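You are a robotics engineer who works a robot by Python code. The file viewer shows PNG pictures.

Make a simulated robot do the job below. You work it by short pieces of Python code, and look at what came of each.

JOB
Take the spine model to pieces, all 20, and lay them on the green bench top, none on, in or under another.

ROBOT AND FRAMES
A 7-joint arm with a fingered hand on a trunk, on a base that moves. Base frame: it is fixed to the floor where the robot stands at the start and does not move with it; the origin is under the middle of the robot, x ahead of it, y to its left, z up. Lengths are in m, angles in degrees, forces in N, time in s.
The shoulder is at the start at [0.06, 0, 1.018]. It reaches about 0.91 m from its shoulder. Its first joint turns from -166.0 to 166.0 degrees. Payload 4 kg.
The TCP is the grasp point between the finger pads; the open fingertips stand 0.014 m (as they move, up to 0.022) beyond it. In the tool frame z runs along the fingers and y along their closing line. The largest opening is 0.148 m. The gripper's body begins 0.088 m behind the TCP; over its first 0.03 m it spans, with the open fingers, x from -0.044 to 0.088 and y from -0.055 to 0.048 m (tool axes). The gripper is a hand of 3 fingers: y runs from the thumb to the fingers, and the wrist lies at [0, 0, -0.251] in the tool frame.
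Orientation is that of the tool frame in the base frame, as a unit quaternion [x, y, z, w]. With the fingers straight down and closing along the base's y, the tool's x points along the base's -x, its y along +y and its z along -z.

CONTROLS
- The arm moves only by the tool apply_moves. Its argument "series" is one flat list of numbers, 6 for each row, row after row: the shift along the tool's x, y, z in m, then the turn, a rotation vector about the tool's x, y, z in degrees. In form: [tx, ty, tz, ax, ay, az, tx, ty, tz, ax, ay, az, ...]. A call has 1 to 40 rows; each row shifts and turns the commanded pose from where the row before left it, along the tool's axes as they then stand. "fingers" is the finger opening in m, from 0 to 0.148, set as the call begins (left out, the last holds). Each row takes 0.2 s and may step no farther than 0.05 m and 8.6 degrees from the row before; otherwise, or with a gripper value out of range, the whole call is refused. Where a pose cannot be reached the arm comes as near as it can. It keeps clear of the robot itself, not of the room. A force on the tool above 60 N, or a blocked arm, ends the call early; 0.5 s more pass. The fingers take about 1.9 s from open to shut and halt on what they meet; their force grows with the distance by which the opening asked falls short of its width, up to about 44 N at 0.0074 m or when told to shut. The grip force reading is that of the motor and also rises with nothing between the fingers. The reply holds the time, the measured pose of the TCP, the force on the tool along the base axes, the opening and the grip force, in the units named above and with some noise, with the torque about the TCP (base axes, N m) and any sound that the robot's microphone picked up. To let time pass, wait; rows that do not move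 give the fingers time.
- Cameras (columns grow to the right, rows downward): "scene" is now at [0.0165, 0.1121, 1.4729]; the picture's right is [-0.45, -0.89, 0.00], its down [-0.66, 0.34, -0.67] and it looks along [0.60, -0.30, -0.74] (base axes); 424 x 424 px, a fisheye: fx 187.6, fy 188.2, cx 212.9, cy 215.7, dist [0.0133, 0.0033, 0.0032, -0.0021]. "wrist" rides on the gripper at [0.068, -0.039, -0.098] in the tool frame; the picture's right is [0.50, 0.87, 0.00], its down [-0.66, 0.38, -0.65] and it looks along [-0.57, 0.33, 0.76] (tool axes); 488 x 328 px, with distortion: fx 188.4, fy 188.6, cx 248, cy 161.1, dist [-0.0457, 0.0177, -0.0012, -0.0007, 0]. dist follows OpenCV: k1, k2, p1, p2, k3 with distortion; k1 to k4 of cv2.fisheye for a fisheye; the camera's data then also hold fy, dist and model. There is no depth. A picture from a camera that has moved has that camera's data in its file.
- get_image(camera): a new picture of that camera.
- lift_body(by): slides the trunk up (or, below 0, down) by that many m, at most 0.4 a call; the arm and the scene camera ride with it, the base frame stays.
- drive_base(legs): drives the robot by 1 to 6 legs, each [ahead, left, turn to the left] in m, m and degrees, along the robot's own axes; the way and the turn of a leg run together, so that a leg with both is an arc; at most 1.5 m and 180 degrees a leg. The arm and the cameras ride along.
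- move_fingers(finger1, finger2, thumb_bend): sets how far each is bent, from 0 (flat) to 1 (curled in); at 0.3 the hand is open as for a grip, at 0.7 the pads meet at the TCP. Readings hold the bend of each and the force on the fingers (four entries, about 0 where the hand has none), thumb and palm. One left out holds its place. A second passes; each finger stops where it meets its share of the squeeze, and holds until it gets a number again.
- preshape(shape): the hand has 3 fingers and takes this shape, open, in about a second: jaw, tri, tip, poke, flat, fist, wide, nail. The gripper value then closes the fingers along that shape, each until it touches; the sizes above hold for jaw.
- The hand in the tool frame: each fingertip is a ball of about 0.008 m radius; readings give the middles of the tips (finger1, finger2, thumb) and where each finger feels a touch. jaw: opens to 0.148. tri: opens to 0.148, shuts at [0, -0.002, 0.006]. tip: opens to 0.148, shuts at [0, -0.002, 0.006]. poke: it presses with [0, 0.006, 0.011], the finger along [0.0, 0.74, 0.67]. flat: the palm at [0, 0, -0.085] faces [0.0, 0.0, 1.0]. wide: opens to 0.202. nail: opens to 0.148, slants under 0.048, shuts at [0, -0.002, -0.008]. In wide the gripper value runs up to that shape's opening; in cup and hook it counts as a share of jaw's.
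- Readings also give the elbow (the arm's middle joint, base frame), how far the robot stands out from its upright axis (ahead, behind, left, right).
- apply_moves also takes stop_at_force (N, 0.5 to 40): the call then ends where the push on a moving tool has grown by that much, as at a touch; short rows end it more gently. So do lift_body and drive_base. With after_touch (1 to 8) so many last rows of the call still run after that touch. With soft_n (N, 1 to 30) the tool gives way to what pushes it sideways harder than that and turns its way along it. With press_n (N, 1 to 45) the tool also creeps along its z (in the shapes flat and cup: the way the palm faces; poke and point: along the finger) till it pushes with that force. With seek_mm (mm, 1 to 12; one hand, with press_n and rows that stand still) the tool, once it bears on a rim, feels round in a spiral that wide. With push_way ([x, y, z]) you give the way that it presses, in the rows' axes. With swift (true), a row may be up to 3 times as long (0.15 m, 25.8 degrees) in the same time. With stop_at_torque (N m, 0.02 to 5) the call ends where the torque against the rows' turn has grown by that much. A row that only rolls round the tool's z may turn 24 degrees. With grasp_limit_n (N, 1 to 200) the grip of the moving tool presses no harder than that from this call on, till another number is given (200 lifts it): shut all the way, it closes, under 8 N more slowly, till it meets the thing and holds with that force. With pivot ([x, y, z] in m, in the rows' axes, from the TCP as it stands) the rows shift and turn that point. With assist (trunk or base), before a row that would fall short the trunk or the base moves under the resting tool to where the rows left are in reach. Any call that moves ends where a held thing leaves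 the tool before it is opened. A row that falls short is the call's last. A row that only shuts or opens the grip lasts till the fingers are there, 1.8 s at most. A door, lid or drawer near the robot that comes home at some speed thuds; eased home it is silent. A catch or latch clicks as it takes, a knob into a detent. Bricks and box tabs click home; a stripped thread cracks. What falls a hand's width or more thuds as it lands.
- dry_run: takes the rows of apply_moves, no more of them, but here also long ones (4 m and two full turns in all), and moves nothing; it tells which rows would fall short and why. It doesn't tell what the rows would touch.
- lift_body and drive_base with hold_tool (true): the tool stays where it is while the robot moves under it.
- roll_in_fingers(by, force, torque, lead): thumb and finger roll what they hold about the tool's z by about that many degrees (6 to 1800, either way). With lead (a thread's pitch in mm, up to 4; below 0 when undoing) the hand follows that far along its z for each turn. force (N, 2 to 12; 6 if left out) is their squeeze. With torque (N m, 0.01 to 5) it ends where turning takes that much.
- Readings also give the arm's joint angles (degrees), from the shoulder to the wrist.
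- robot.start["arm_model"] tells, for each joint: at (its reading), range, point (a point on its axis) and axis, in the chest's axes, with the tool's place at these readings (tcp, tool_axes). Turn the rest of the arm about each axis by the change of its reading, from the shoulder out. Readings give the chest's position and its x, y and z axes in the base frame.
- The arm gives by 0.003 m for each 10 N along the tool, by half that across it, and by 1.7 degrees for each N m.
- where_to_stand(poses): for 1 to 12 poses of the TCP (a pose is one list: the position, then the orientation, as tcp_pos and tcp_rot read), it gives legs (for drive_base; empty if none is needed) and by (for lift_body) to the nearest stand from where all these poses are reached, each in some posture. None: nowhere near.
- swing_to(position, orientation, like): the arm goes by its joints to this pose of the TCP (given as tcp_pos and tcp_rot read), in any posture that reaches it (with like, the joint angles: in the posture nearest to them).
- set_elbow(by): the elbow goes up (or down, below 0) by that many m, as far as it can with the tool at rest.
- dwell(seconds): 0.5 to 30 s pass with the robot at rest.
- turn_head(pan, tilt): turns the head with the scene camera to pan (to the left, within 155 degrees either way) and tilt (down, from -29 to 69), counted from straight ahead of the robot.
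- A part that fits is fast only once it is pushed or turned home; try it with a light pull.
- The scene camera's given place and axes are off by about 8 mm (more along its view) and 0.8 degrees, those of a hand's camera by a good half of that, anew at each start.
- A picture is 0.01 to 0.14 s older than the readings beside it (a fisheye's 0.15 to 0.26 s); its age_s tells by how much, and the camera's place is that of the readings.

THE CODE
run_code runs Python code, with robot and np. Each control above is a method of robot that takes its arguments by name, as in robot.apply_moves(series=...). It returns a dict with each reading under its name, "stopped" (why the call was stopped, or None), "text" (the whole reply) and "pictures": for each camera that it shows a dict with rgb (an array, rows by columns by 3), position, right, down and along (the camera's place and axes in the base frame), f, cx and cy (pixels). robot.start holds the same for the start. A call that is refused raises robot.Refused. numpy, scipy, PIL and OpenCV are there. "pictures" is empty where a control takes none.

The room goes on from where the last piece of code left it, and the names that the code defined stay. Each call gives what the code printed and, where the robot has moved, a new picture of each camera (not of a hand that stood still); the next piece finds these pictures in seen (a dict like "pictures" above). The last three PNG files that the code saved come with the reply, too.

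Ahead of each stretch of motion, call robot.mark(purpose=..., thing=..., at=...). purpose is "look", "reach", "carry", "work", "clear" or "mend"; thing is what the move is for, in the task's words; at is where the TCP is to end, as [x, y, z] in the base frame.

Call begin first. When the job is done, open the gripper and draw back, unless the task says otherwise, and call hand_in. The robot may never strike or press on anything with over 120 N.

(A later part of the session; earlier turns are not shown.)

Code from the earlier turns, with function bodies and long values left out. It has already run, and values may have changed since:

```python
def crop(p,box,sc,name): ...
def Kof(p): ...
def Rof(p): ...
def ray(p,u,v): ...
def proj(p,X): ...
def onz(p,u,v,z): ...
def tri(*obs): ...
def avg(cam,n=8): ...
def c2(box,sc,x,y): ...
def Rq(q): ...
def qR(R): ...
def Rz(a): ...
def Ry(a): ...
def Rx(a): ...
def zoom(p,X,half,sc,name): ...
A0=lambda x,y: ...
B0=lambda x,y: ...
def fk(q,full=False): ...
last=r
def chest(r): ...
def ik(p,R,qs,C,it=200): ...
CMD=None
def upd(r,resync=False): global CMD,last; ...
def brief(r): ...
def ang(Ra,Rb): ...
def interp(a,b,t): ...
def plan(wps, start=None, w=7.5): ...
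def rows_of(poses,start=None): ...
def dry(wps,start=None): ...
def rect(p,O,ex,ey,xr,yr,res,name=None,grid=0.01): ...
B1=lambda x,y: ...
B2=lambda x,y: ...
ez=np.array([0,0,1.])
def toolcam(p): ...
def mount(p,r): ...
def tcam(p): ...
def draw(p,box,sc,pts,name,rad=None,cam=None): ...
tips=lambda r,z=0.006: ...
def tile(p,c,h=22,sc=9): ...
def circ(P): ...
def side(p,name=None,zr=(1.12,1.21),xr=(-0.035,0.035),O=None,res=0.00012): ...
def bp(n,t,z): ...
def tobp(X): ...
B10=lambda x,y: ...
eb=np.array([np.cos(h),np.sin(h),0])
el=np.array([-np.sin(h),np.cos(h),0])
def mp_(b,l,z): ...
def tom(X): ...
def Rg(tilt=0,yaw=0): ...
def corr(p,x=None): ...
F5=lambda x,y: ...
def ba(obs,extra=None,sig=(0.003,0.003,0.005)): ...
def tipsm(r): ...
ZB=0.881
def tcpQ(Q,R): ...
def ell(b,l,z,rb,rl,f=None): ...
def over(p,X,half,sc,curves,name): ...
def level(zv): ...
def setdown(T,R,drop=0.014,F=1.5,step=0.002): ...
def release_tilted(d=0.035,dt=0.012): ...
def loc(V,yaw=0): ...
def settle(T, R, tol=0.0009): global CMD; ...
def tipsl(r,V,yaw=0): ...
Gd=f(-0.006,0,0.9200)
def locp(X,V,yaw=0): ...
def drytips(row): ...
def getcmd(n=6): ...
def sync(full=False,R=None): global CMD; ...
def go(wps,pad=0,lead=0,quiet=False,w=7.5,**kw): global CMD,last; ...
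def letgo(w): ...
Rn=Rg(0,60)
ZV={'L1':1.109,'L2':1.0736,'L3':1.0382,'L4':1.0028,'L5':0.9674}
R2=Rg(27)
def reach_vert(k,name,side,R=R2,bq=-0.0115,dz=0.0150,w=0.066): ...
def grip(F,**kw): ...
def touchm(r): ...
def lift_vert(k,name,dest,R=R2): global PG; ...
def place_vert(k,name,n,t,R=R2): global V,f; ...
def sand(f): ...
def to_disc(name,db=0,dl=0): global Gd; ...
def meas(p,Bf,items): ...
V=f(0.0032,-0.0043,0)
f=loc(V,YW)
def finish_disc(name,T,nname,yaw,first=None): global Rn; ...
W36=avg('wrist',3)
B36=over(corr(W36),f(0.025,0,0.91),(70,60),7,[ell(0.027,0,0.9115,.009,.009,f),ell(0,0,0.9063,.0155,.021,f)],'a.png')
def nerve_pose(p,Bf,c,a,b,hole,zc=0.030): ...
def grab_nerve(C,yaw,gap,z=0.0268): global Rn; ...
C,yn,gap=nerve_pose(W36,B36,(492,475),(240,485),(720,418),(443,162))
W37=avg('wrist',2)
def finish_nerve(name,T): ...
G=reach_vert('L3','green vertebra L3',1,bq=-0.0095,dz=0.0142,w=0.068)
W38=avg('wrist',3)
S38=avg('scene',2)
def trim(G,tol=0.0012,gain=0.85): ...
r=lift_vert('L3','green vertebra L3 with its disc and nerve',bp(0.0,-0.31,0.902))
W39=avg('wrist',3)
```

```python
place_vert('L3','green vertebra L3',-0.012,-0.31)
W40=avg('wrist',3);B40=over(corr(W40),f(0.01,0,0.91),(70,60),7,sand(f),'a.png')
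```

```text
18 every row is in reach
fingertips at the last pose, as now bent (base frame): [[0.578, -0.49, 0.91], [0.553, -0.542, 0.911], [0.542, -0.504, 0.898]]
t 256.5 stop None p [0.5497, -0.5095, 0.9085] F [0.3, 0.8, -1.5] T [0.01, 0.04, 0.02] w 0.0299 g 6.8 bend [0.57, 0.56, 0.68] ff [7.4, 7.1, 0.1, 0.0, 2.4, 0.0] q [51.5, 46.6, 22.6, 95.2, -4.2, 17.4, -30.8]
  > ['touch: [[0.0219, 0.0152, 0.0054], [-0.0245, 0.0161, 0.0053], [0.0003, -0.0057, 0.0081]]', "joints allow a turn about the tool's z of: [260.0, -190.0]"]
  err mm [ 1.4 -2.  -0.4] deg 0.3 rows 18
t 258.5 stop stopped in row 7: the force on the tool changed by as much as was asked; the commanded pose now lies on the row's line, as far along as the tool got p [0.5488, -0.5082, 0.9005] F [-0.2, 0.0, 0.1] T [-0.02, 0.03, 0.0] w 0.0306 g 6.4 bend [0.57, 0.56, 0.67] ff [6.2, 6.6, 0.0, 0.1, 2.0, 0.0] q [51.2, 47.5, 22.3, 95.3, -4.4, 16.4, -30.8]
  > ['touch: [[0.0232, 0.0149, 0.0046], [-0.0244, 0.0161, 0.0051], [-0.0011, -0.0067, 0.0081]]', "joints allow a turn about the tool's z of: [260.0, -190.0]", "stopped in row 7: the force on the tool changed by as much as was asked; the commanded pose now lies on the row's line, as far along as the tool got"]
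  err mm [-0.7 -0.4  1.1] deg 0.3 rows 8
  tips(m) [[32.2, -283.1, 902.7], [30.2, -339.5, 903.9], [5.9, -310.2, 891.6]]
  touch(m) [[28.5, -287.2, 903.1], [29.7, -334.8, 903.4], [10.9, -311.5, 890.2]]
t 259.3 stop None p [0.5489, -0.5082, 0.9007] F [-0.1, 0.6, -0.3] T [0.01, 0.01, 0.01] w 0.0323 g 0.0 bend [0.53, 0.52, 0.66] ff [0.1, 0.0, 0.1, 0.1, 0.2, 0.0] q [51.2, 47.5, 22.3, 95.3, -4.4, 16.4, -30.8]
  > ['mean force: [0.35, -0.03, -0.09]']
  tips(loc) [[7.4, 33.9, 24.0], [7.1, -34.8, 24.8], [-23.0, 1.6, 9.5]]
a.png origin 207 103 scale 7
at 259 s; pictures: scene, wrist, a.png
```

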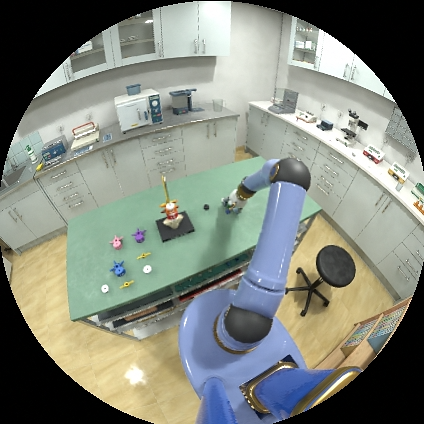

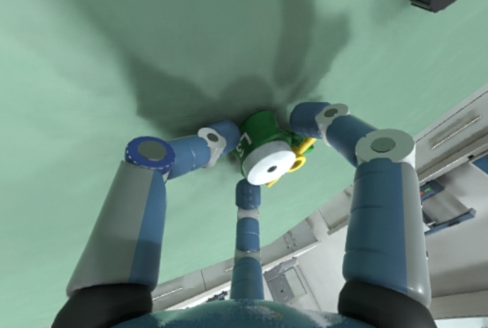

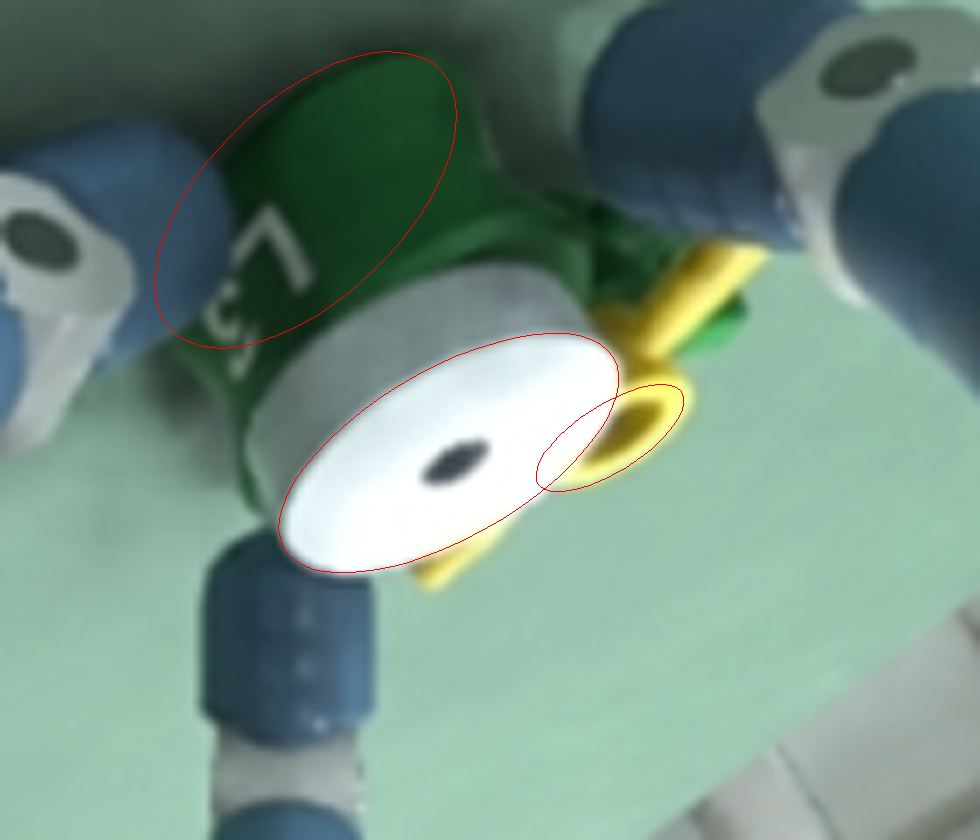

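```python
r=to_disc('white disc on L3',0.0025,0)
trim(Gd)
r=grip(4);tipsl(r,V)
W41=avg('wrist',2);B41=over(corr(W41),f(0.01,0,0.91),(70,60),6,sand(f),'a.png')
```

```text
t 261.1 stop None p [0.5586, -0.5125, 0.9196] F [0.1, -0.1, 0.8] T [-0.01, 0.02, -0.01] w 0.0532 g 0.0 bend [0.56, 0.56, 0.56] ff [0.0, 0.1, 0.0, 0.0, 0.0, 0.1] q [34.2, 58.2, 10.1, 59.4, -9.5, 62.9, -20.3]
  > ["joints allow a turn about the tool's z of: [220.0, -170.0]"]
  err mm [1.5 1.  0.1] deg 0.21 rows 7
  tips(loc) [[14.9, 30.0, 32.4], [14.7, -27.6, 33.9], [-37.1, 0.8, 33.1]]
  trimmed, off now [-2.7 -1.9  0.6]
t 263.0 stop None p [0.5546, -0.5154, 0.9201] F [0.1, 0.2, 0.3] T [0.0, 0.03, 0.01] w 0.0322 g 4.5 bend [0.62, 0.61, 0.62] ff [3.4, 2.8, 0.1, 0.0, 2.8, 0.0] q [34.4, 57.9, 10.1, 59.8, -9.5, 62.7, -20.5]
  > ['mean force: [-0.03, 0.0, 0.21]', 'touch: [[0.0139, 0.0076, 0.0065], [-0.0174, 0.0095, 0.0058], [-0.001, -0.0161, 0.006]]', "joints allow a turn about the tool's z of: [220.0, -170.0]"]
  tips(loc) [[6.3, 15.9, 32.9], [7.9, -24.6, 34.0], [-27.7, -2.2, 33.0]]
  touch(loc) [[2.7, 11.1, 32.6], [4.7, -20.2, 33.4], [-21.0, -3.9, 33.0]]
a.png origin 197 88 scale 6
at 263 s; pictures: scene, wrist, a.png
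```

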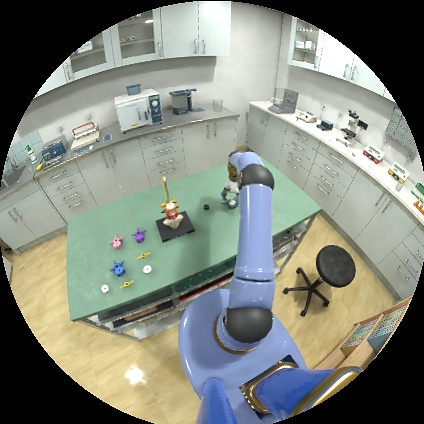

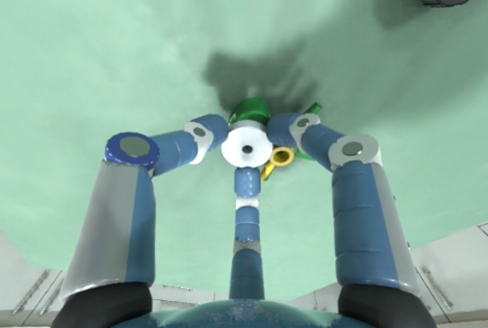

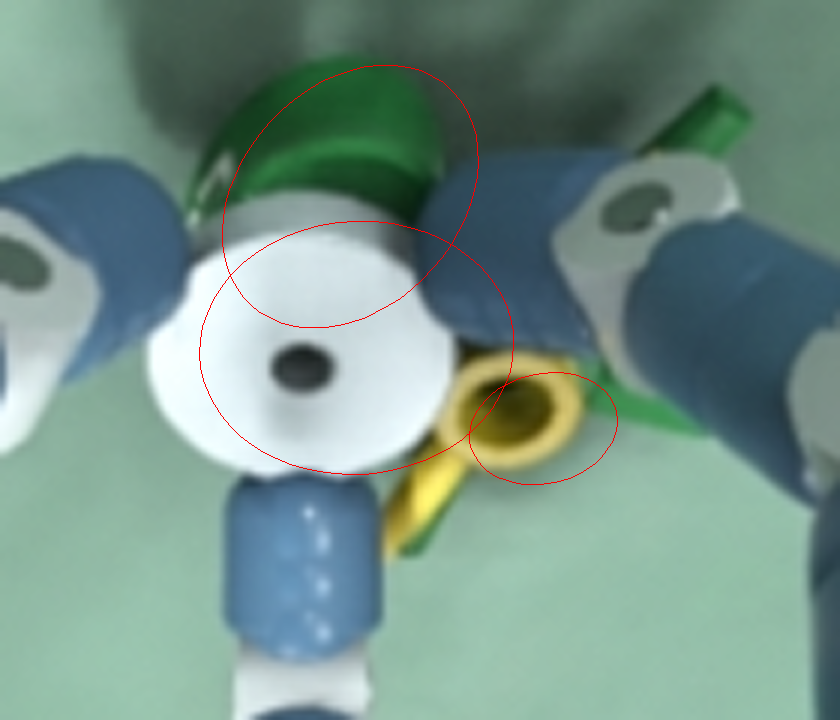

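```python
V=f(-0.0045,-0.001,0);V[2]=0;f=loc(V,0)
T=bp(-0.175,-0.31,0.8972)
robot.mark(purpose="carry",thing="white disc from L3",at=list(T))
r=finish_disc('white disc from L3',T,'yellow nerve on L3',0,first=0.016);tipsl(r,V)
W42=avg('wrist',3);B42=over(corr(W42),f(0.025,0,0.91),(70,60),7,[ell(0.027,0,0.9115,.009,.009,f),ell(0,0,0.9063,.0155,.022,f)],'a.png')
```

```text
t 265.6 stop None p [0.3967, -0.451, 0.8972] F [0.4, 0.1, -0.1] T [-0.01, 0.02, 0.02] w 0.0306 g 3.1 bend [0.62, 0.61, 0.62] ff [2.8, 3.3, 0.1, 0.0, 2.9, 0.0] q [56.7, 40.3, 22.0, 103.7, -21.8, 40.2, -78.3]
  > ['touch: [[0.0138, 0.0081, 0.0052], [-0.0171, 0.0089, 0.0058], [-0.0013, -0.0168, 0.0063]]', "joints allow a turn about the tool's z of: [310.0, -120.0]"]
  err mm [ 0.6 -1.9  0. ] deg 0.32 rows 11
  tips(loc) [[-181.3, 7.4, 10.1], [-145.6, -12.7, 9.7], [-182.6, -31.1, 10.1]]
  touch(loc) [[-178.6, 2.2, 11.1], [-151.4, -12.4, 10.4], [-177.9, -26.9, 9.8]]
t 269.3 stop None p [0.5822, -0.5265, 0.9307] F [-0.3, 0.4, -0.6] T [0.02, 0.02, -0.02] w 0.0482 g 0.0 bend [0.57, 0.57, 0.57] ff [0.0, 0.0, 0.0, 0.0, 0.0, 0.0] q [36.5, 65.2, 21.7, 45.4, -20.5, 72.1, -76.2]
  > ["joints allow a turn about the tool's z of: [270.0, -100.0]"]
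  err mm [-0.6  0.3  0.7] deg 0.35 rows 10
  tips(loc) [[13.5, 27.7, 43.3], [60.7, 0.4, 45.0], [13.4, -27.4, 43.4]]
a.png origin 179 68 scale 7
at 269 s; pictures: scene, wrist, a.png
```

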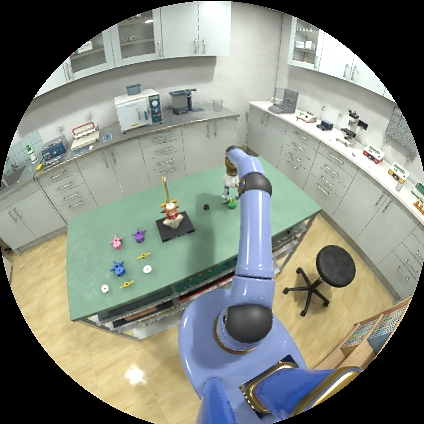

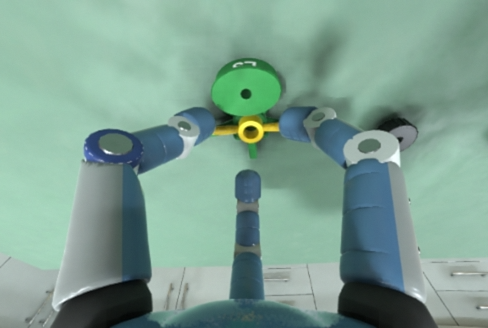

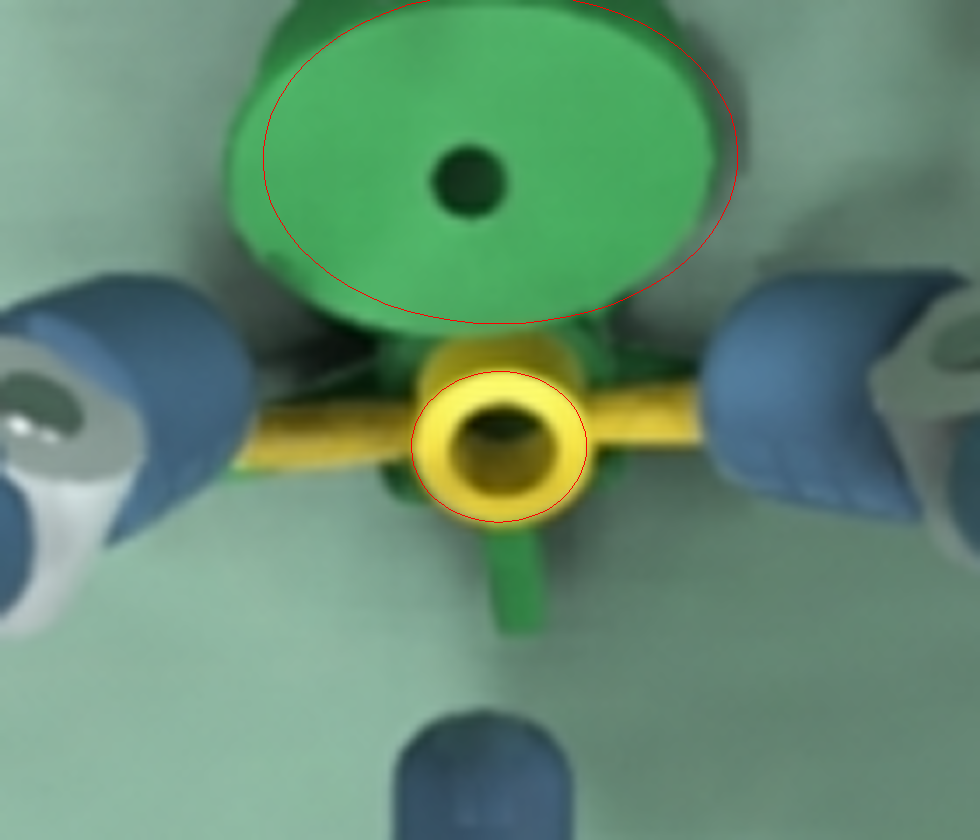

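```python
def grab_nerve(C,yaw,gap,z=0.0272):
    global Rn
    Rn=Rg(0,60+yaw);a=Rz(yaw)@eb
    G=C+a*float(np.clip(0.0315-gap,0.001,0.005));G[2]=ZB+z+0.0062
    r=go([(G+0.009*ez,Rn,0.006,0.004),(G,Rn,0.007)],pad=1,fingers=0.054);Cz=C*[1,1,0];tipsl(r,Cz,yaw)
    assert max(r['finger forces'])<1.0
    r=grip(3.5);tipsl(r,Cz,yaw);return r
C,yn,gap=nerve_pose(W42,B42,(503,450),(260,440),(695,412),(468,181),zc=0.0305)
r=grab_nerve(C,yn,gap)
W43=avg('wrist',2);over(corr(W43),C,(70,60),6,[],'a.png');
```

```text
yaw 4.161759774548985 collar from hole 0.026281880537733046 0.001527453572593158
t 270.6 stop None p [0.5849, -0.5274, 0.9144] F [0.4, -0.6, 0.1] T [-0.01, -0.03, -0.01] w 0.0531 g 0.0 bend [0.55, 0.56, 0.55] ff [0.1, 0.1, 0.1, 0.0, 0.0, 0.0] q [36.4, 67.0, 22.1, 44.9, -21.3, 71.1, -80.1]
  > ["joints allow a turn about the tool's z of: [270.0, -100.0]"]
  err mm [-0.  -0.4  0. ] deg 0.28 rows 5
  tips(loc) [[-11.9, 30.8, 27.4], [39.6, -0.3, 27.0], [-12.8, -30.8, 28.0]]
t 272.6 stop None p [0.585, -0.5273, 0.9144] F [0.7, -0.4, -0.2] T [-0.02, -0.01, 0.0] w 0.0118 g 2.7 bend [0.66, 0.65, 0.67] ff [3.9, 5.0, 0.1, 0.1, 3.0, 0.1] q [36.3, 67.0, 22.1, 44.9, -21.3, 71.1, -80.1]
  > ['mean force: [0.04, 0.29, 0.9]', 'touch: [[0.0094, 0.0062, 0.0076], [-0.0094, 0.0056, 0.0067], [-0.0023, -0.0093, 0.0071]]', "joints allow a turn about the tool's z of: [270.0, -100.0]"]
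  tips(loc) [[-3.8, 12.4, 27.6], [21.7, -0.4, 26.7], [-1.4, -12.1, 26.8]]
  touch(loc) [[0.1, 9.9, 25.8], [16.1, -0.0, 26.7], [2.5, -9.4, 26.3]]
a.png origin 177 85 scale 6
at 273 s; pictures: scene, wrist, a.png
```

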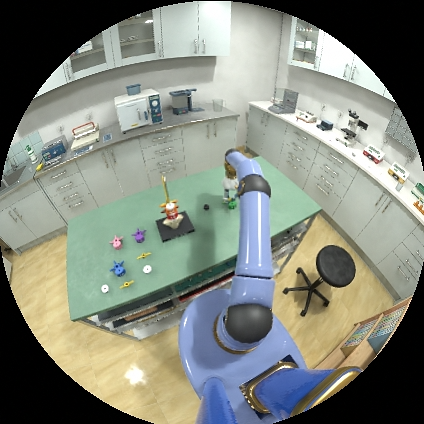

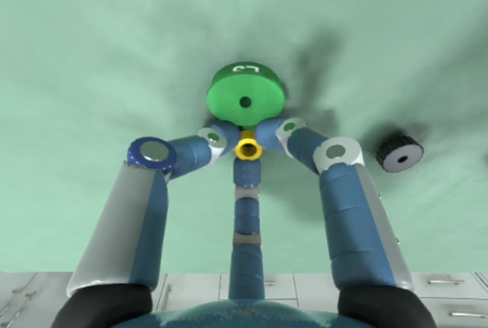

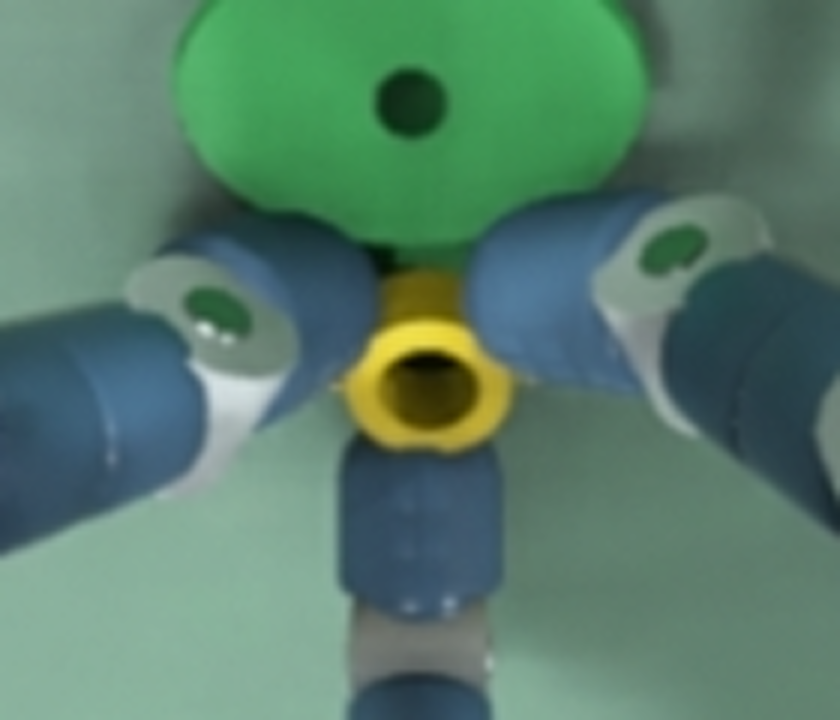

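```python
r=finish_nerve('yellow nerve from L3',bp(-0.102,-0.31,0.8965));brief(r)
G=reach_vert('L4','orange vertebra L4',-1,bq=-0.0095,dz=0.0146,w=0.070)
W44=avg('wrist',3);B44=over(corr(W44),mp_(0.01,0,ZV['L4']+0.03),(80,80),6,level(ZV['L4']-0.001),'a.png')
S44=avg('scene',2);zoom(S44,bp(-0.05,-0.15,0.95),(70,60),7,'b.png');
```

```text
t 275.4 stop None p [0.465, -0.4765, 0.8964] F [-0.5, 0.3, -0.4] T [0.01, 0.03, 0.01] w 0.0121 g 3.4 bend [0.66, 0.65, 0.67] ff [3.6, 4.4, 0.1, 0.0, 2.5, 0.1] q [50.2, 48.0, 23.2, 88.5, -22.9, 48.3, -78.6]
  > ['touch: [[0.0068, 0.006, 0.0065], [-0.0102, 0.0062, 0.0075], [-0.0023, -0.0076, 0.0068]]', "joints allow a turn about the tool's z of: [300.0, -120.0]"]
  err mm [ 0.7 -1.2 -0.1] deg 0.29 rows 11
  tips(loc) [[-106.5, 6.8, 9.6], [-81.3, -5.0, 8.4], [-103.7, -17.6, 8.8]]
  touch(loc) [[-101.5, 3.1, 8.9], [-86.1, -4.1, 7.9], [-99.2, -13.1, 8.6]]
t 276.8 stop None p [0.4652, -0.4765, 0.896] F [0.3, 1.3, -0.2] T [-0.01, 0.01, -0.04] w 0.0439 g 0.2 bend [0.58, 0.58, 0.58] ff [0.0, 0.1, 0.0, 0.1, 0.0, 0.0] q [50.2, 48.1, 23.2, 88.5, -22.9, 48.3, -78.5]
  > ['mean force: [0.19, 0.04, -0.03]', "joints allow a turn about the tool's z of: [300.0, -120.0]"]
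16 every row is in reach
fingertips at the last pose, as now bent (base frame): [[0.685, -0.2, 1.025], [0.662, -0.249, 1.024], [0.637, -0.207, 1.004]]
t 280.5 stop None p [0.6606, -0.2189, 1.0231] F [0.2, -1.1, -0.8] T [-0.03, 0.0, 0.0] w 0.0691 g 0.0 bend [0.51, 0.51, 0.51] ff [0.1, 0.1, 0.1, 0.0, 0.0, 0.0] q [10.3, 20.3, 15.8, 113.8, -25.0, 21.3, 28.9]
  > ["joints allow a turn about the tool's z of: [220.0, -240.0]"]
  err mm [ 1.2 -1.3  0.4] deg 0.19 rows 17
  tips(m) [[11.6, 36.1, 1026.9], [10.7, -37.8, 1027.4], [-46.1, -0.9, 998.3]]
a.png origin 199 82 scale 6
b.png origin 139 155 scale 7
at 281 s; pictures: scene, wrist, a.png, b.png
```

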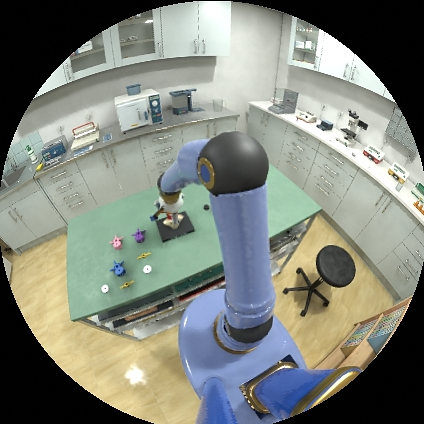

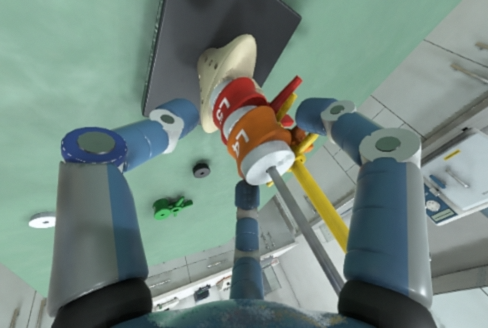

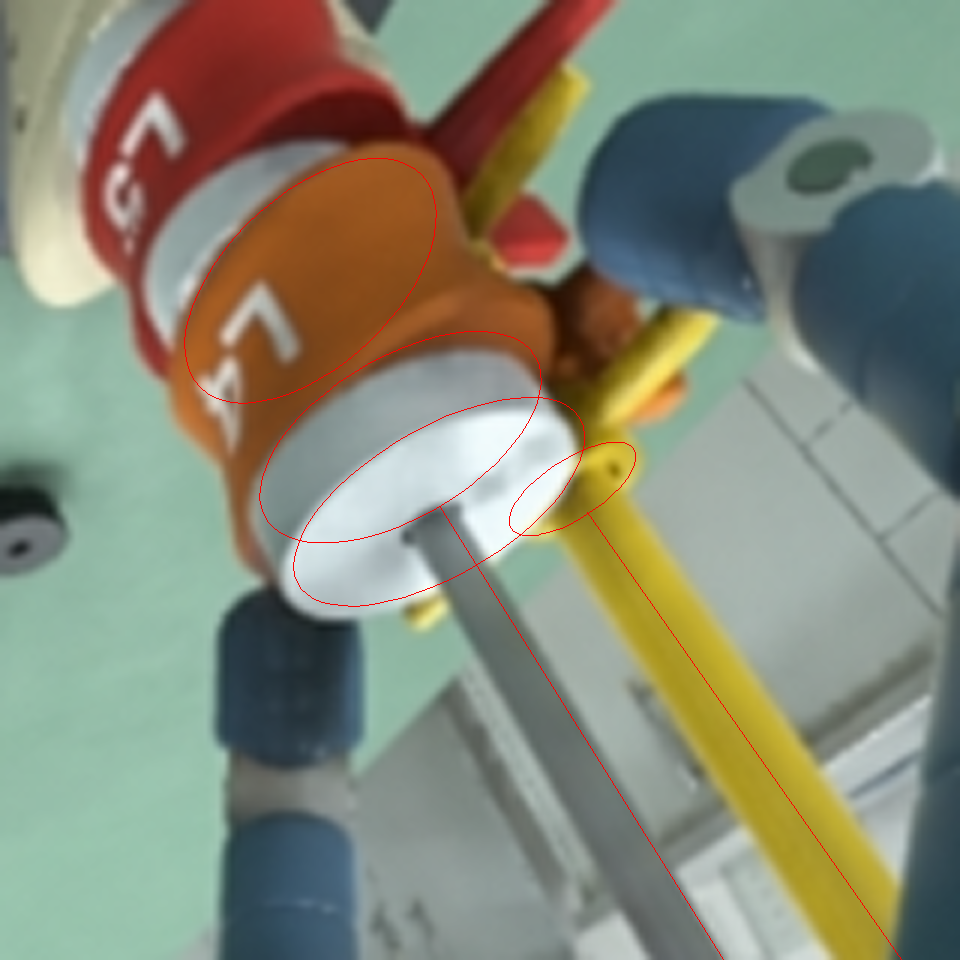

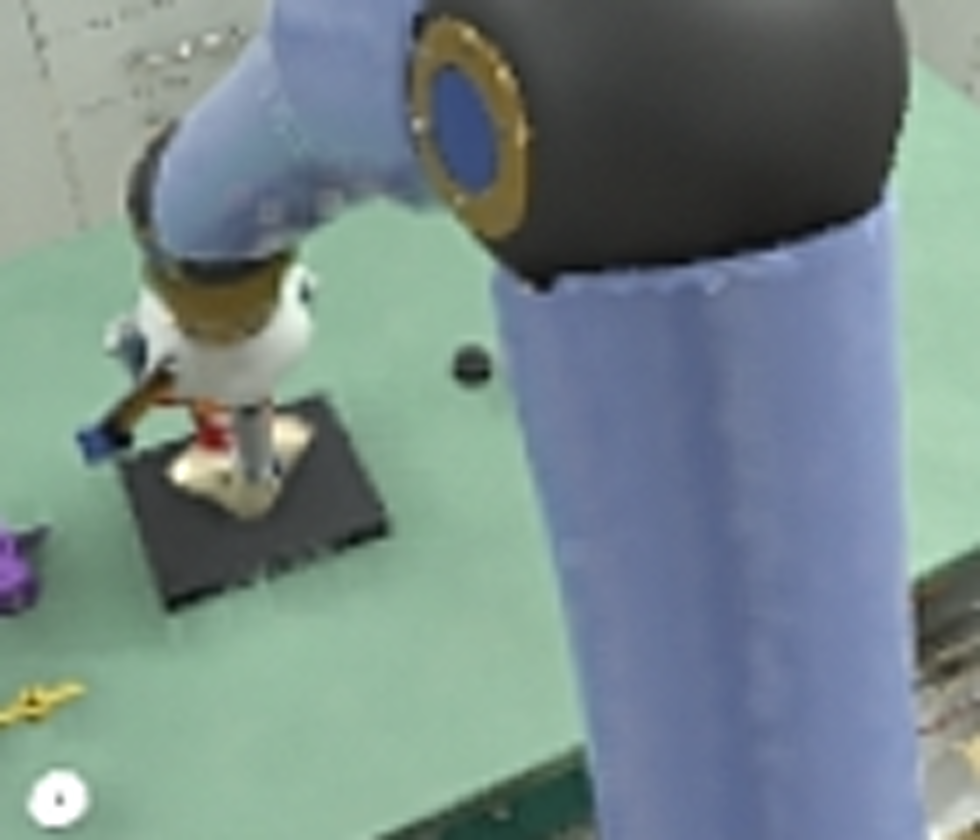

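```python
r=lift_vert('L4','orange vertebra L4 with its disc and nerve',bp(-0.055,-0.19,0.902))
W45=avg('wrist',3);zoom(corr(W45),CMD[0]+0.015*eb,(90,90),5,'a.png');
```

```text
t 283.0 stop None p [0.6606, -0.2189, 1.0229] F [0.2, 0.6, -0.2] T [-0.02, 0.0, 0.03] w 0.0333 g 7.3 bend [0.56, 0.57, 0.65] ff [6.3, 6.4, 0.0, 0.0, 4.8, 0.0] q [10.3, 20.3, 15.8, 113.9, -25.0, 21.3, 28.9]
  > ['mean force: [0.21, -0.07, 0.1]', 'touch: [[0.0241, 0.0145, 0.0057], [-0.0231, 0.0141, 0.0051], [-0.0004, -0.01, 0.0087]]', "joints allow a turn about the tool's z of: [220.0, -240.0]"]
  tips(m) [[6.6, 27.6, 1024.6], [6.1, -29.0, 1024.7], [-21.8, -2.0, 1011.6]]
  touch(m) [[5.0, 23.0, 1024.4], [4.3, -24.2, 1024.8], [-15.5, -1.6, 1010.6]]
t 291.5 stop None p [0.6612, -0.2185, 1.2176] F [-0.3, -0.3, -1.0] T [0.03, -0.02, 0.01] w 0.0353 g 6.7 bend [0.56, 0.57, 0.65] ff [7.7, 7.6, 0.0, 0.0, 2.2, 0.0] q [19.5, 8.8, 25.8, 92.9, -10.1, 52.7, 13.6]
  > ['touch: [[0.0241, 0.016, 0.0046], [-0.0224, 0.0148, 0.0061], [-0.0002, -0.009, 0.0074]]', "joints allow a turn about the tool's z of: [160.0, -220.0]"]
  err mm [ 1.8 -0.9 -0.3] deg 0.16 rows 40
  tips(m) [[7.8, 28.2, 1219.8], [6.2, -28.4, 1220.3], [-21.5, -1.4, 1206.4]]
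  touch(m) [[6.1, 23.6, 1220.7], [5.8, -22.9, 1218.9], [-14.8, -0.7, 1206.9]]
a.png origin 173 64 scale 5
at 292 s; pictures: scene, wrist, a.png
```

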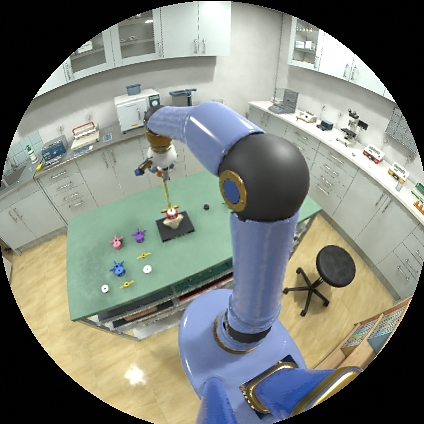

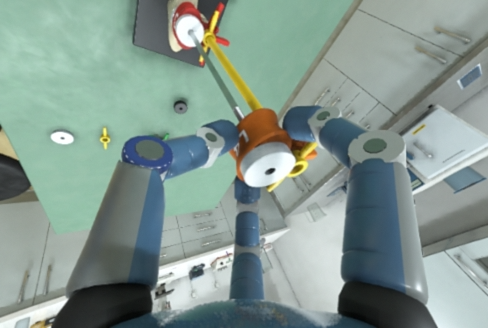

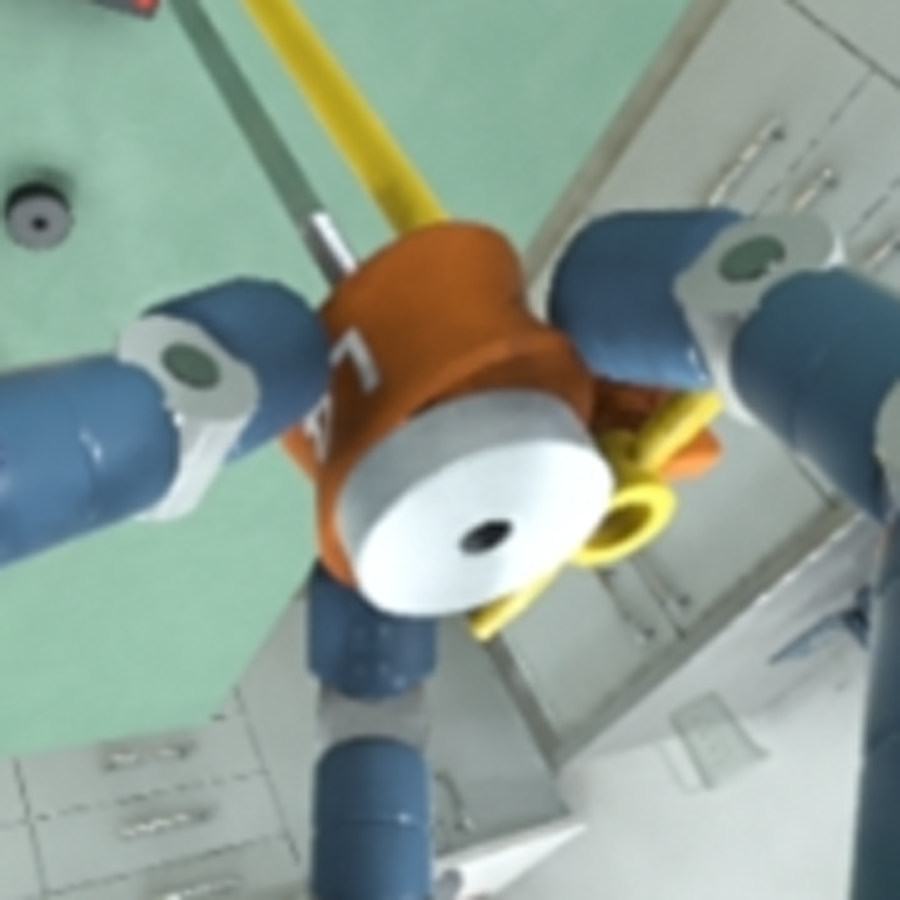

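```python
Cc=chest(last)
def track(q,poses,C=None):
    out=[]
    for p,R in poses:
        q,e=ik(p,R,q,Cc if C is None else C);out.append(np.r_[q,e])
    return np.array(out)
def simplace(q,n,t,Rend,R=R2):
    T=bp(n,t,0.902);wp=[(bp(n*0.9,t*0.93,CMD[0][2]),Rend,0.02,0.09),(T,Rend,0.02)]
    o=track(q,plan(wp));print((n,t),'end',o[-1].round(1),'min|J6|',np.abs(o[:,5]).min().round(1),'max step',np.abs(np.diff(o[:,:7],axis=0)).max().round(1))
simplace([26.9,9.3,34.4,92.7,-12.4,53.5,15.4],-0.012,-0.31,R2)
q=last['joint angles']
for n,t,y in [(-0.065,-0.19,0),(-0.065,-0.19,25),(-0.065,-0.19,40),(-0.075,-0.42,0),(-0.06,0.40,0),(-0.12,0.0,0)]:
    simplace(q,n,t,Rg(27,y))
```

```text
(-0.012, -0.31) end [ 51.1  47.2  22.3  95.3  -4.3  16.8 -30.7   0. ] min|J6| 16.8 max step 3.5
(-0.065, -0.19) end [ 40.7  34.8  18.2 120.3   9.    1.2 -32.6   0. ] min|J6| 1.2 max step 3.9
(-0.065, -0.19) end [ 51.   39.   24.7 114.   25.9  14.7 -78.5   0. ] min|J6| 14.7 max step 8.0
(-0.065, -0.19) end [ 51.3  41.5  23.5 108.1  24.   25.2 -91.4   0. ] min|J6| 25.2 max step 10.5
(-0.075, -0.42) end [ 60.2  49.7  16.6  87.9  16.   25.6 -60.5   0. ] min|J6| 25.6 max step 3.7
(-0.06, 0.4) end [-37.2  54.3  20.4  79.6 -58.   45.4  93.    0. ] min|J6| 45.4 max step 3.6
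(-0.12, 0.0) end [-41.3  32.2 -40.6 139.  -49.7 -18.2  66.    0. ] min|J6| 3.5 max step 25.1
at 292 s; pictures: none, as the robot has not moved
```

```python
place_vert('L4','orange vertebra L4',-0.075,-0.42)
W46=avg('wrist',3);B46=over(corr(W46),f(0.01,0,0.91),(70,60),7,sand(f),'a.png')
```

```text
21 every row is in reach
fingertips at the last pose, as now bent (base frame): [[0.48, -0.57, 0.91], [0.455, -0.621, 0.911], [0.442, -0.584, 0.896]]
t 296.2 stop None p [0.4522, -0.5867, 0.9048] F [-0.1, 0.9, -1.1] T [-0.02, 0.03, 0.0] w 0.0349 g 6.9 bend [0.56, 0.57, 0.65] ff [7.1, 6.8, 0.0, 0.1, 1.9, 0.0] q [60.5, 49.5, 17.1, 87.7, 15.1, 26.0, -59.6]
  > ['touch: [[0.0239, 0.0163, 0.0042], [-0.0227, 0.0151, 0.0056], [-0.0001, -0.0093, 0.0079]]', "joints allow a turn about the tool's z of: [260.0, -170.0]"]
  err mm [ 2.1  0.9 -4.3] deg 0.16 rows 21
t 297.9 stop stopped in row 6: the force on the tool changed by as much as was asked; the commanded pose now lies on the row's line, as far along as the tool got p [0.4517, -0.5906, 0.9012] F [1.3, -0.2, 1.0] T [0.0, 0.03, 0.01] w 0.035 g 6.7 bend [0.56, 0.57, 0.65] ff [7.5, 7.1, 0.0, 0.0, 3.4, 0.0] q [60.5, 50.4, 17.1, 87.1, 15.0, 25.8, -59.8]
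  > ['touch: [[0.0234, 0.0154, 0.0049], [-0.0231, 0.0147, 0.0046], [-0.0001, -0.01, 0.0101]]', "joints allow a turn about the tool's z of: [260.0, -170.0]", "stopped in row 6: the force on the tool changed by as much as was asked; the commanded pose now lies on the row's line, as far along as the tool got"]
  err mm [-0.4 -1.8  0.4] deg 0.16 rows 8
  tips(m) [[-21.1, -397.8, 903.4], [-21.9, -453.9, 904.3], [-50.4, -427.4, 890.0]]
  touch(m) [[-23.2, -403.1, 903.8], [-23.8, -449.6, 903.8], [-43.4, -426.7, 887.7]]
t 299.1 stop None p [0.4514, -0.5904, 0.9012] F [-0.2, -0.5, 0.7] T [0.01, 0.04, 0.0] w 0.035 g 0.8 bend [0.52, 0.54, 0.65] ff [0.0, 0.0, 0.1, 0.0, 0.6, 0.0] q [60.6, 50.3, 17.1, 87.1, 15.0, 25.8, -59.8]
  > ['mean force: [-0.22, -0.14, 1.43]', 'touch: [-, -, [-0.0002, -0.0132, 0.0132]]']
  tips(loc) [[9.7, 35.7, 24.0], [9.0, -33.2, 24.6], [-21.9, -1.3, 9.6]]
  touch(loc) [None, None, [-17.2, -0.8, 2.5]]
a.png origin 208 101 scale 7
at 299 s; pictures: scene, wrist, a.png
```

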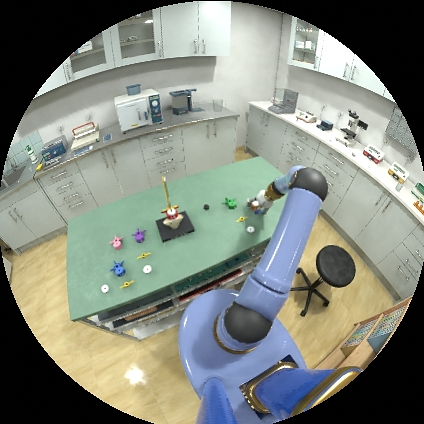

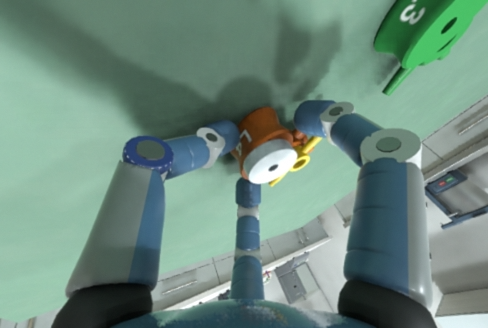

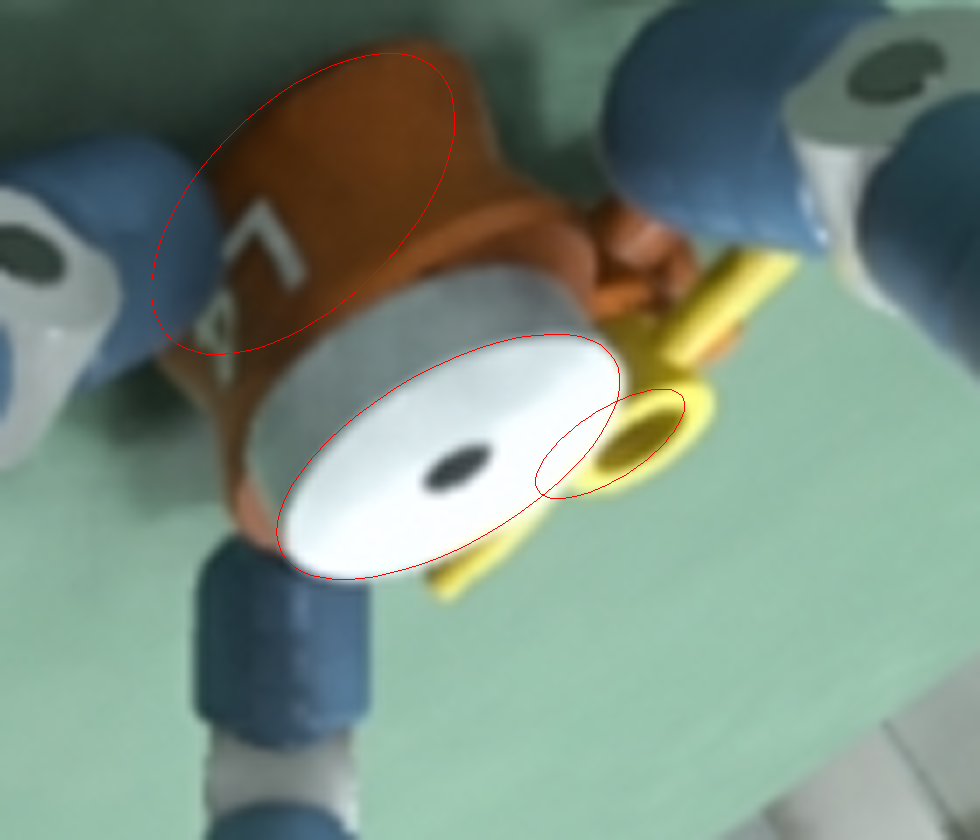

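```python
r=to_disc('white disc on L4',0.003,0)
assert max(r['finger forces'])<1.0 and abs(r['tcp_pos'][2]-0.9195)<0.0016
r=grip(4);tipsl(r,V)
W47=avg('wrist',2);B47=over(corr(W47),f(0.01,0,0.91),(70,60),6,sand(f),'a.png')
```

```text
t 300.7 stop None p [0.4607, -0.5942, 0.9189] F [-0.3, 0.2, -0.2] T [-0.01, 0.0, 0.01] w 0.0527 g 0.0 bend [0.56, 0.56, 0.56] ff [0.1, 0.0, 0.1, 0.0, 0.1, 0.0] q [40.2, 60.7, -1.9, 53.8, 1.8, 65.4, -37.6]
  > ["joints allow a turn about the tool's z of: [230.0, -150.0]"]
  err mm [ 1.5 -0.7 -0.6] deg 0.24 rows 7
  tips(loc) [[15.8, 29.4, 32.1], [15.3, -28.5, 31.2], [-35.6, 0.4, 31.2]]
t 302.4 stop None p [0.4606, -0.5942, 0.9189] F [0.0, 0.8, -0.5] T [-0.04, -0.04, 0.0] w 0.0303 g 4.5 bend [0.62, 0.62, 0.62] ff [4.3, 3.8, 0.1, 0.0, 4.2, 0.0] q [40.1, 60.6, -2.0, 53.9, 1.8, 65.2, -37.6]
  > ['mean force: [-0.04, 0.11, 0.31]', 'touch: [[0.0158, 0.009, 0.0064], [-0.0161, 0.0086, 0.0069], [0.0001, -0.0172, 0.0053]]', "joints allow a turn about the tool's z of: [230.0, -150.0]"]
  tips(loc) [[10.9, 19.8, 31.9], [10.5, -21.4, 32.0], [-24.3, -0.4, 31.1]]
  touch(loc) [[7.5, 15.7, 31.5], [7.2, -16.2, 31.1], [-18.6, -0.0, 32.6]]
a.png origin 195 90 scale 6
at 302 s; pictures: scene, wrist, a.png
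```

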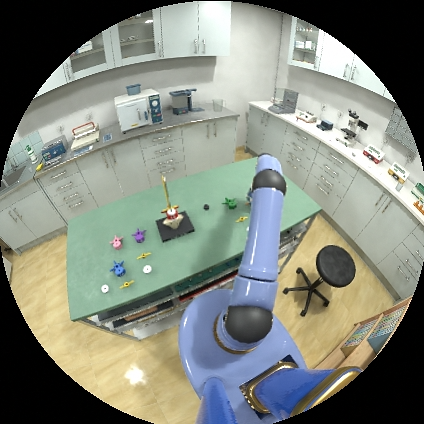

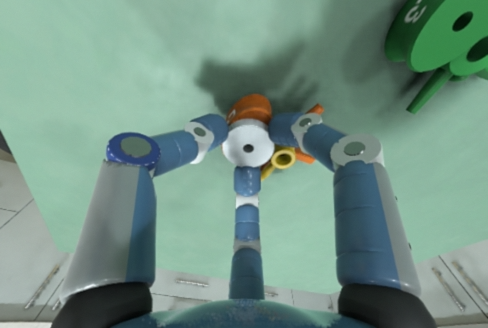

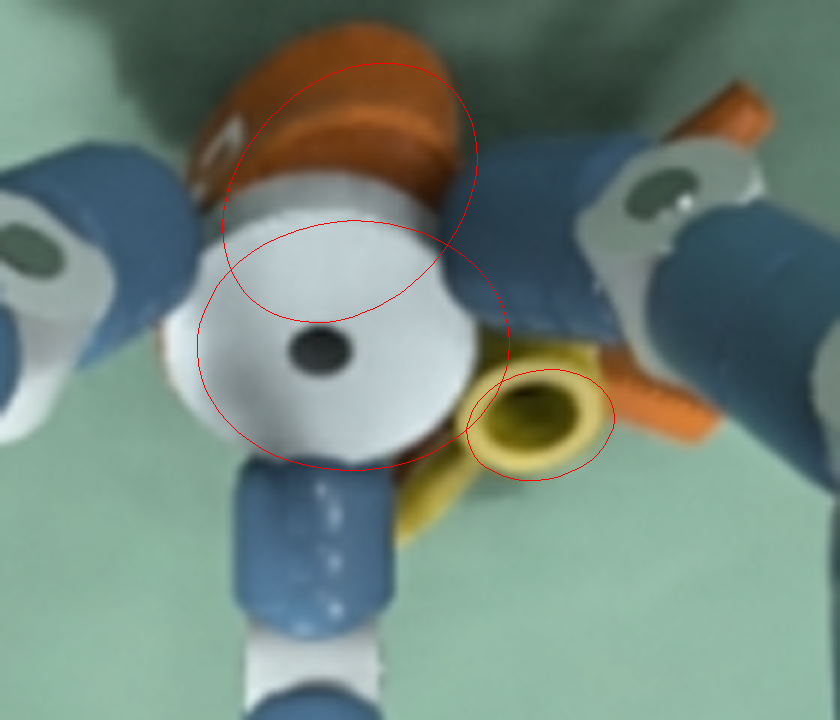

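```python
V=f(-0.004,0.001,0);V[2]=0;f=loc(V,0)
T=bp(-0.19,-0.388,0.8968)
robot.mark(purpose="carry",thing="white disc from L4",at=list(T))
r=finish_disc('white disc from L4',T,'yellow nerve on L4',0,first=0.016);tipsl(r,V)
W48=avg('wrist',3);B48=over(corr(W48),f(0.025,0,0.91),(70,60),7,[ell(0.027,0,0.9115,.009,.009,f),ell(0,0,0.9063,.0155,.022,f)],'a.png')
```

```text
t 305.0 stop None p [0.3531, -0.5174, 0.8959] F [-1.2, 0.1, -0.6] T [0.01, -0.01, 0.01] w 0.0308 g 3.8 bend [0.62, 0.62, 0.62] ff [4.0, 3.7, 0.0, 0.0, 4.1, 0.1] q [55.6, 44.2, 11.1, 92.8, -10.8, 44.0, -95.4]
  > ['touch: [[0.0141, 0.0085, 0.0055], [-0.0159, 0.0088, 0.0063], [-0.0001, -0.0166, 0.006]]', "joints allow a turn about the tool's z of: [320.0, -110.0]"]
  err mm [-1.1 -0.9 -0.9] deg 0.26 rows 11
  tips(loc) [[-138.5, 42.6, 9.0], [-103.0, 21.6, 9.0], [-138.4, 3.0, 8.5]]
  touch(loc) [[-135.5, 36.4, 9.4], [-109.4, 21.7, 8.6], [-135.8, 7.6, 8.8]]
t 308.5 stop None p [0.4852, -0.605, 0.9272] F [-0.9, 0.5, 0.2] T [0.02, 0.01, 0.02] w 0.048 g 0.0 bend [0.57, 0.57, 0.57] ff [0.0, 0.1, 0.1, 0.1, 0.0, 0.1] q [43.3, 67.3, 11.3, 39.5, -10.7, 73.9, -91.5]
  > ["joints allow a turn about the tool's z of: [280.0, -90.0]"]
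  err mm [-0.6  0.1 -2.8] deg 0.32 rows 9
  tips(loc) [[13.3, 28.0, 40.2], [60.3, -0.1, 40.9], [13.1, -28.6, 39.8]]
a.png origin 180 72 scale 7
at 308 s; pictures: scene, wrist, a.png
```

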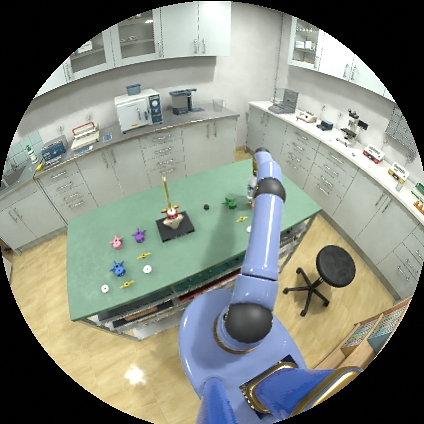

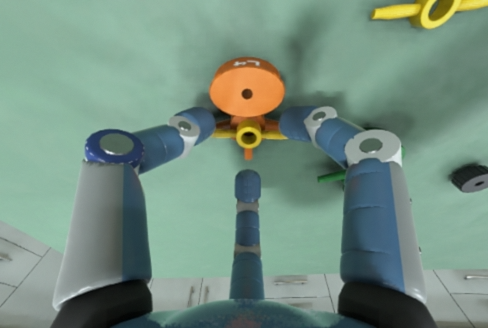

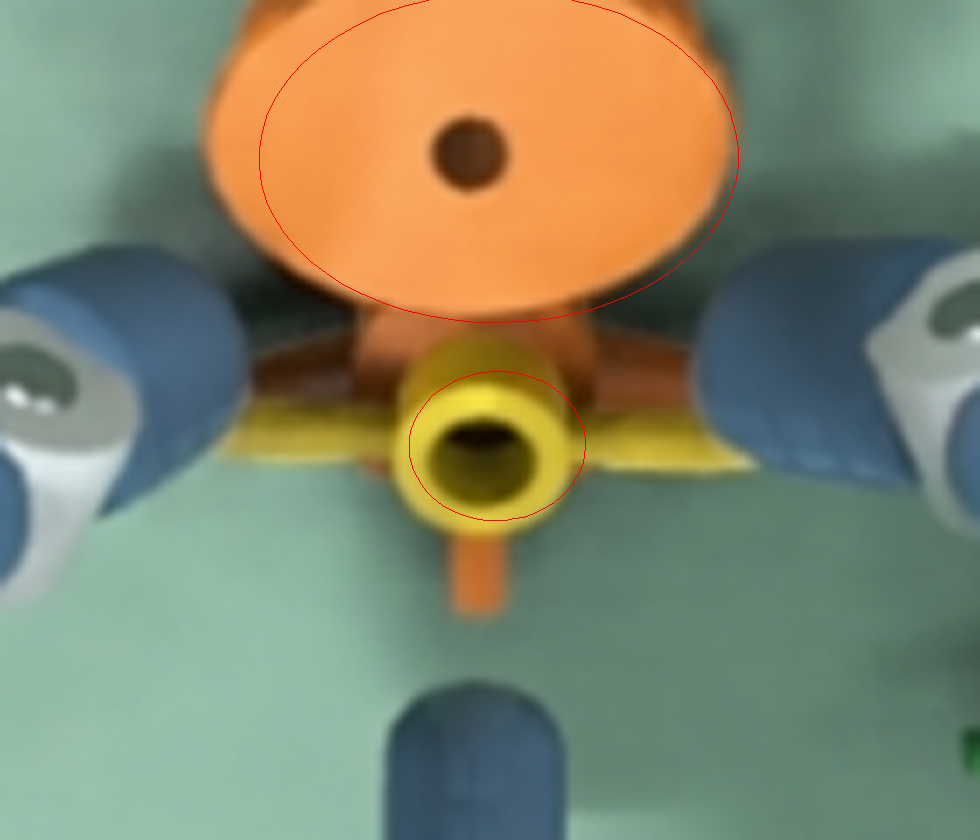

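```python
C,yn,gap=nerve_pose(W48,B48,(483,463),(250,428),(700,443),(470,153),zc=0.0305)
r=grab_nerve(C,yn,gap,z=0.0283)
W49=avg('wrist',2);over(corr(W49),C,(70,60),6,[],'a.png');
```

```text
yaw -2.406444459542135 collar from hole 0.03031694120188976 0.0024732481603135714
t 309.5 stop None p [0.4847, -0.607, 0.914] F [0.0, -0.2, 0.1] T [-0.04, 0.01, 0.02] w 0.0535 g 0.2 bend [0.56, 0.56, 0.56] ff [0.0, 0.1, 0.0, 0.1, 0.1, 0.0] q [43.3, 68.5, 10.9, 39.5, -10.4, 72.6, -89.5]
  > ["joints allow a turn about the tool's z of: [280.0, -90.0]"]
  err mm [-0.4 -0.7 -1.5] deg 0.16 rows 5
  tips(loc) [[-16.4, 28.9, 26.8], [35.5, -0.8, 26.3], [-16.3, -30.6, 27.2]]
t 311.7 stop None p [0.4848, -0.607, 0.9143] F [1.0, -0.2, 0.4] T [-0.01, -0.01, 0.0] w 0.0147 g 3.7 bend [0.66, 0.65, 0.67] ff [3.6, 3.4, 0.1, 0.0, 2.6, 0.0] q [43.3, 68.5, 10.9, 39.5, -10.4, 72.6, -89.5]
  > ['mean force: [-0.04, -0.05, 0.23]', 'touch: [[0.0088, 0.0059, 0.0057], [-0.0084, 0.0063, 0.0067], [-0.0009, -0.0063, 0.0062]]', "joints allow a turn about the tool's z of: [280.0, -90.0]"]
  tips(loc) [[-6.3, 12.9, 28.0], [17.7, -1.7, 27.3], [-4.7, -11.1, 28.2]]
  touch(loc) [[-3.4, 8.8, 27.6], [11.7, 0.6, 26.6], [-1.1, -6.6, 27.1]]
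a.png origin 179 88 scale 6
at 312 s; pictures: scene, wrist, a.png
```

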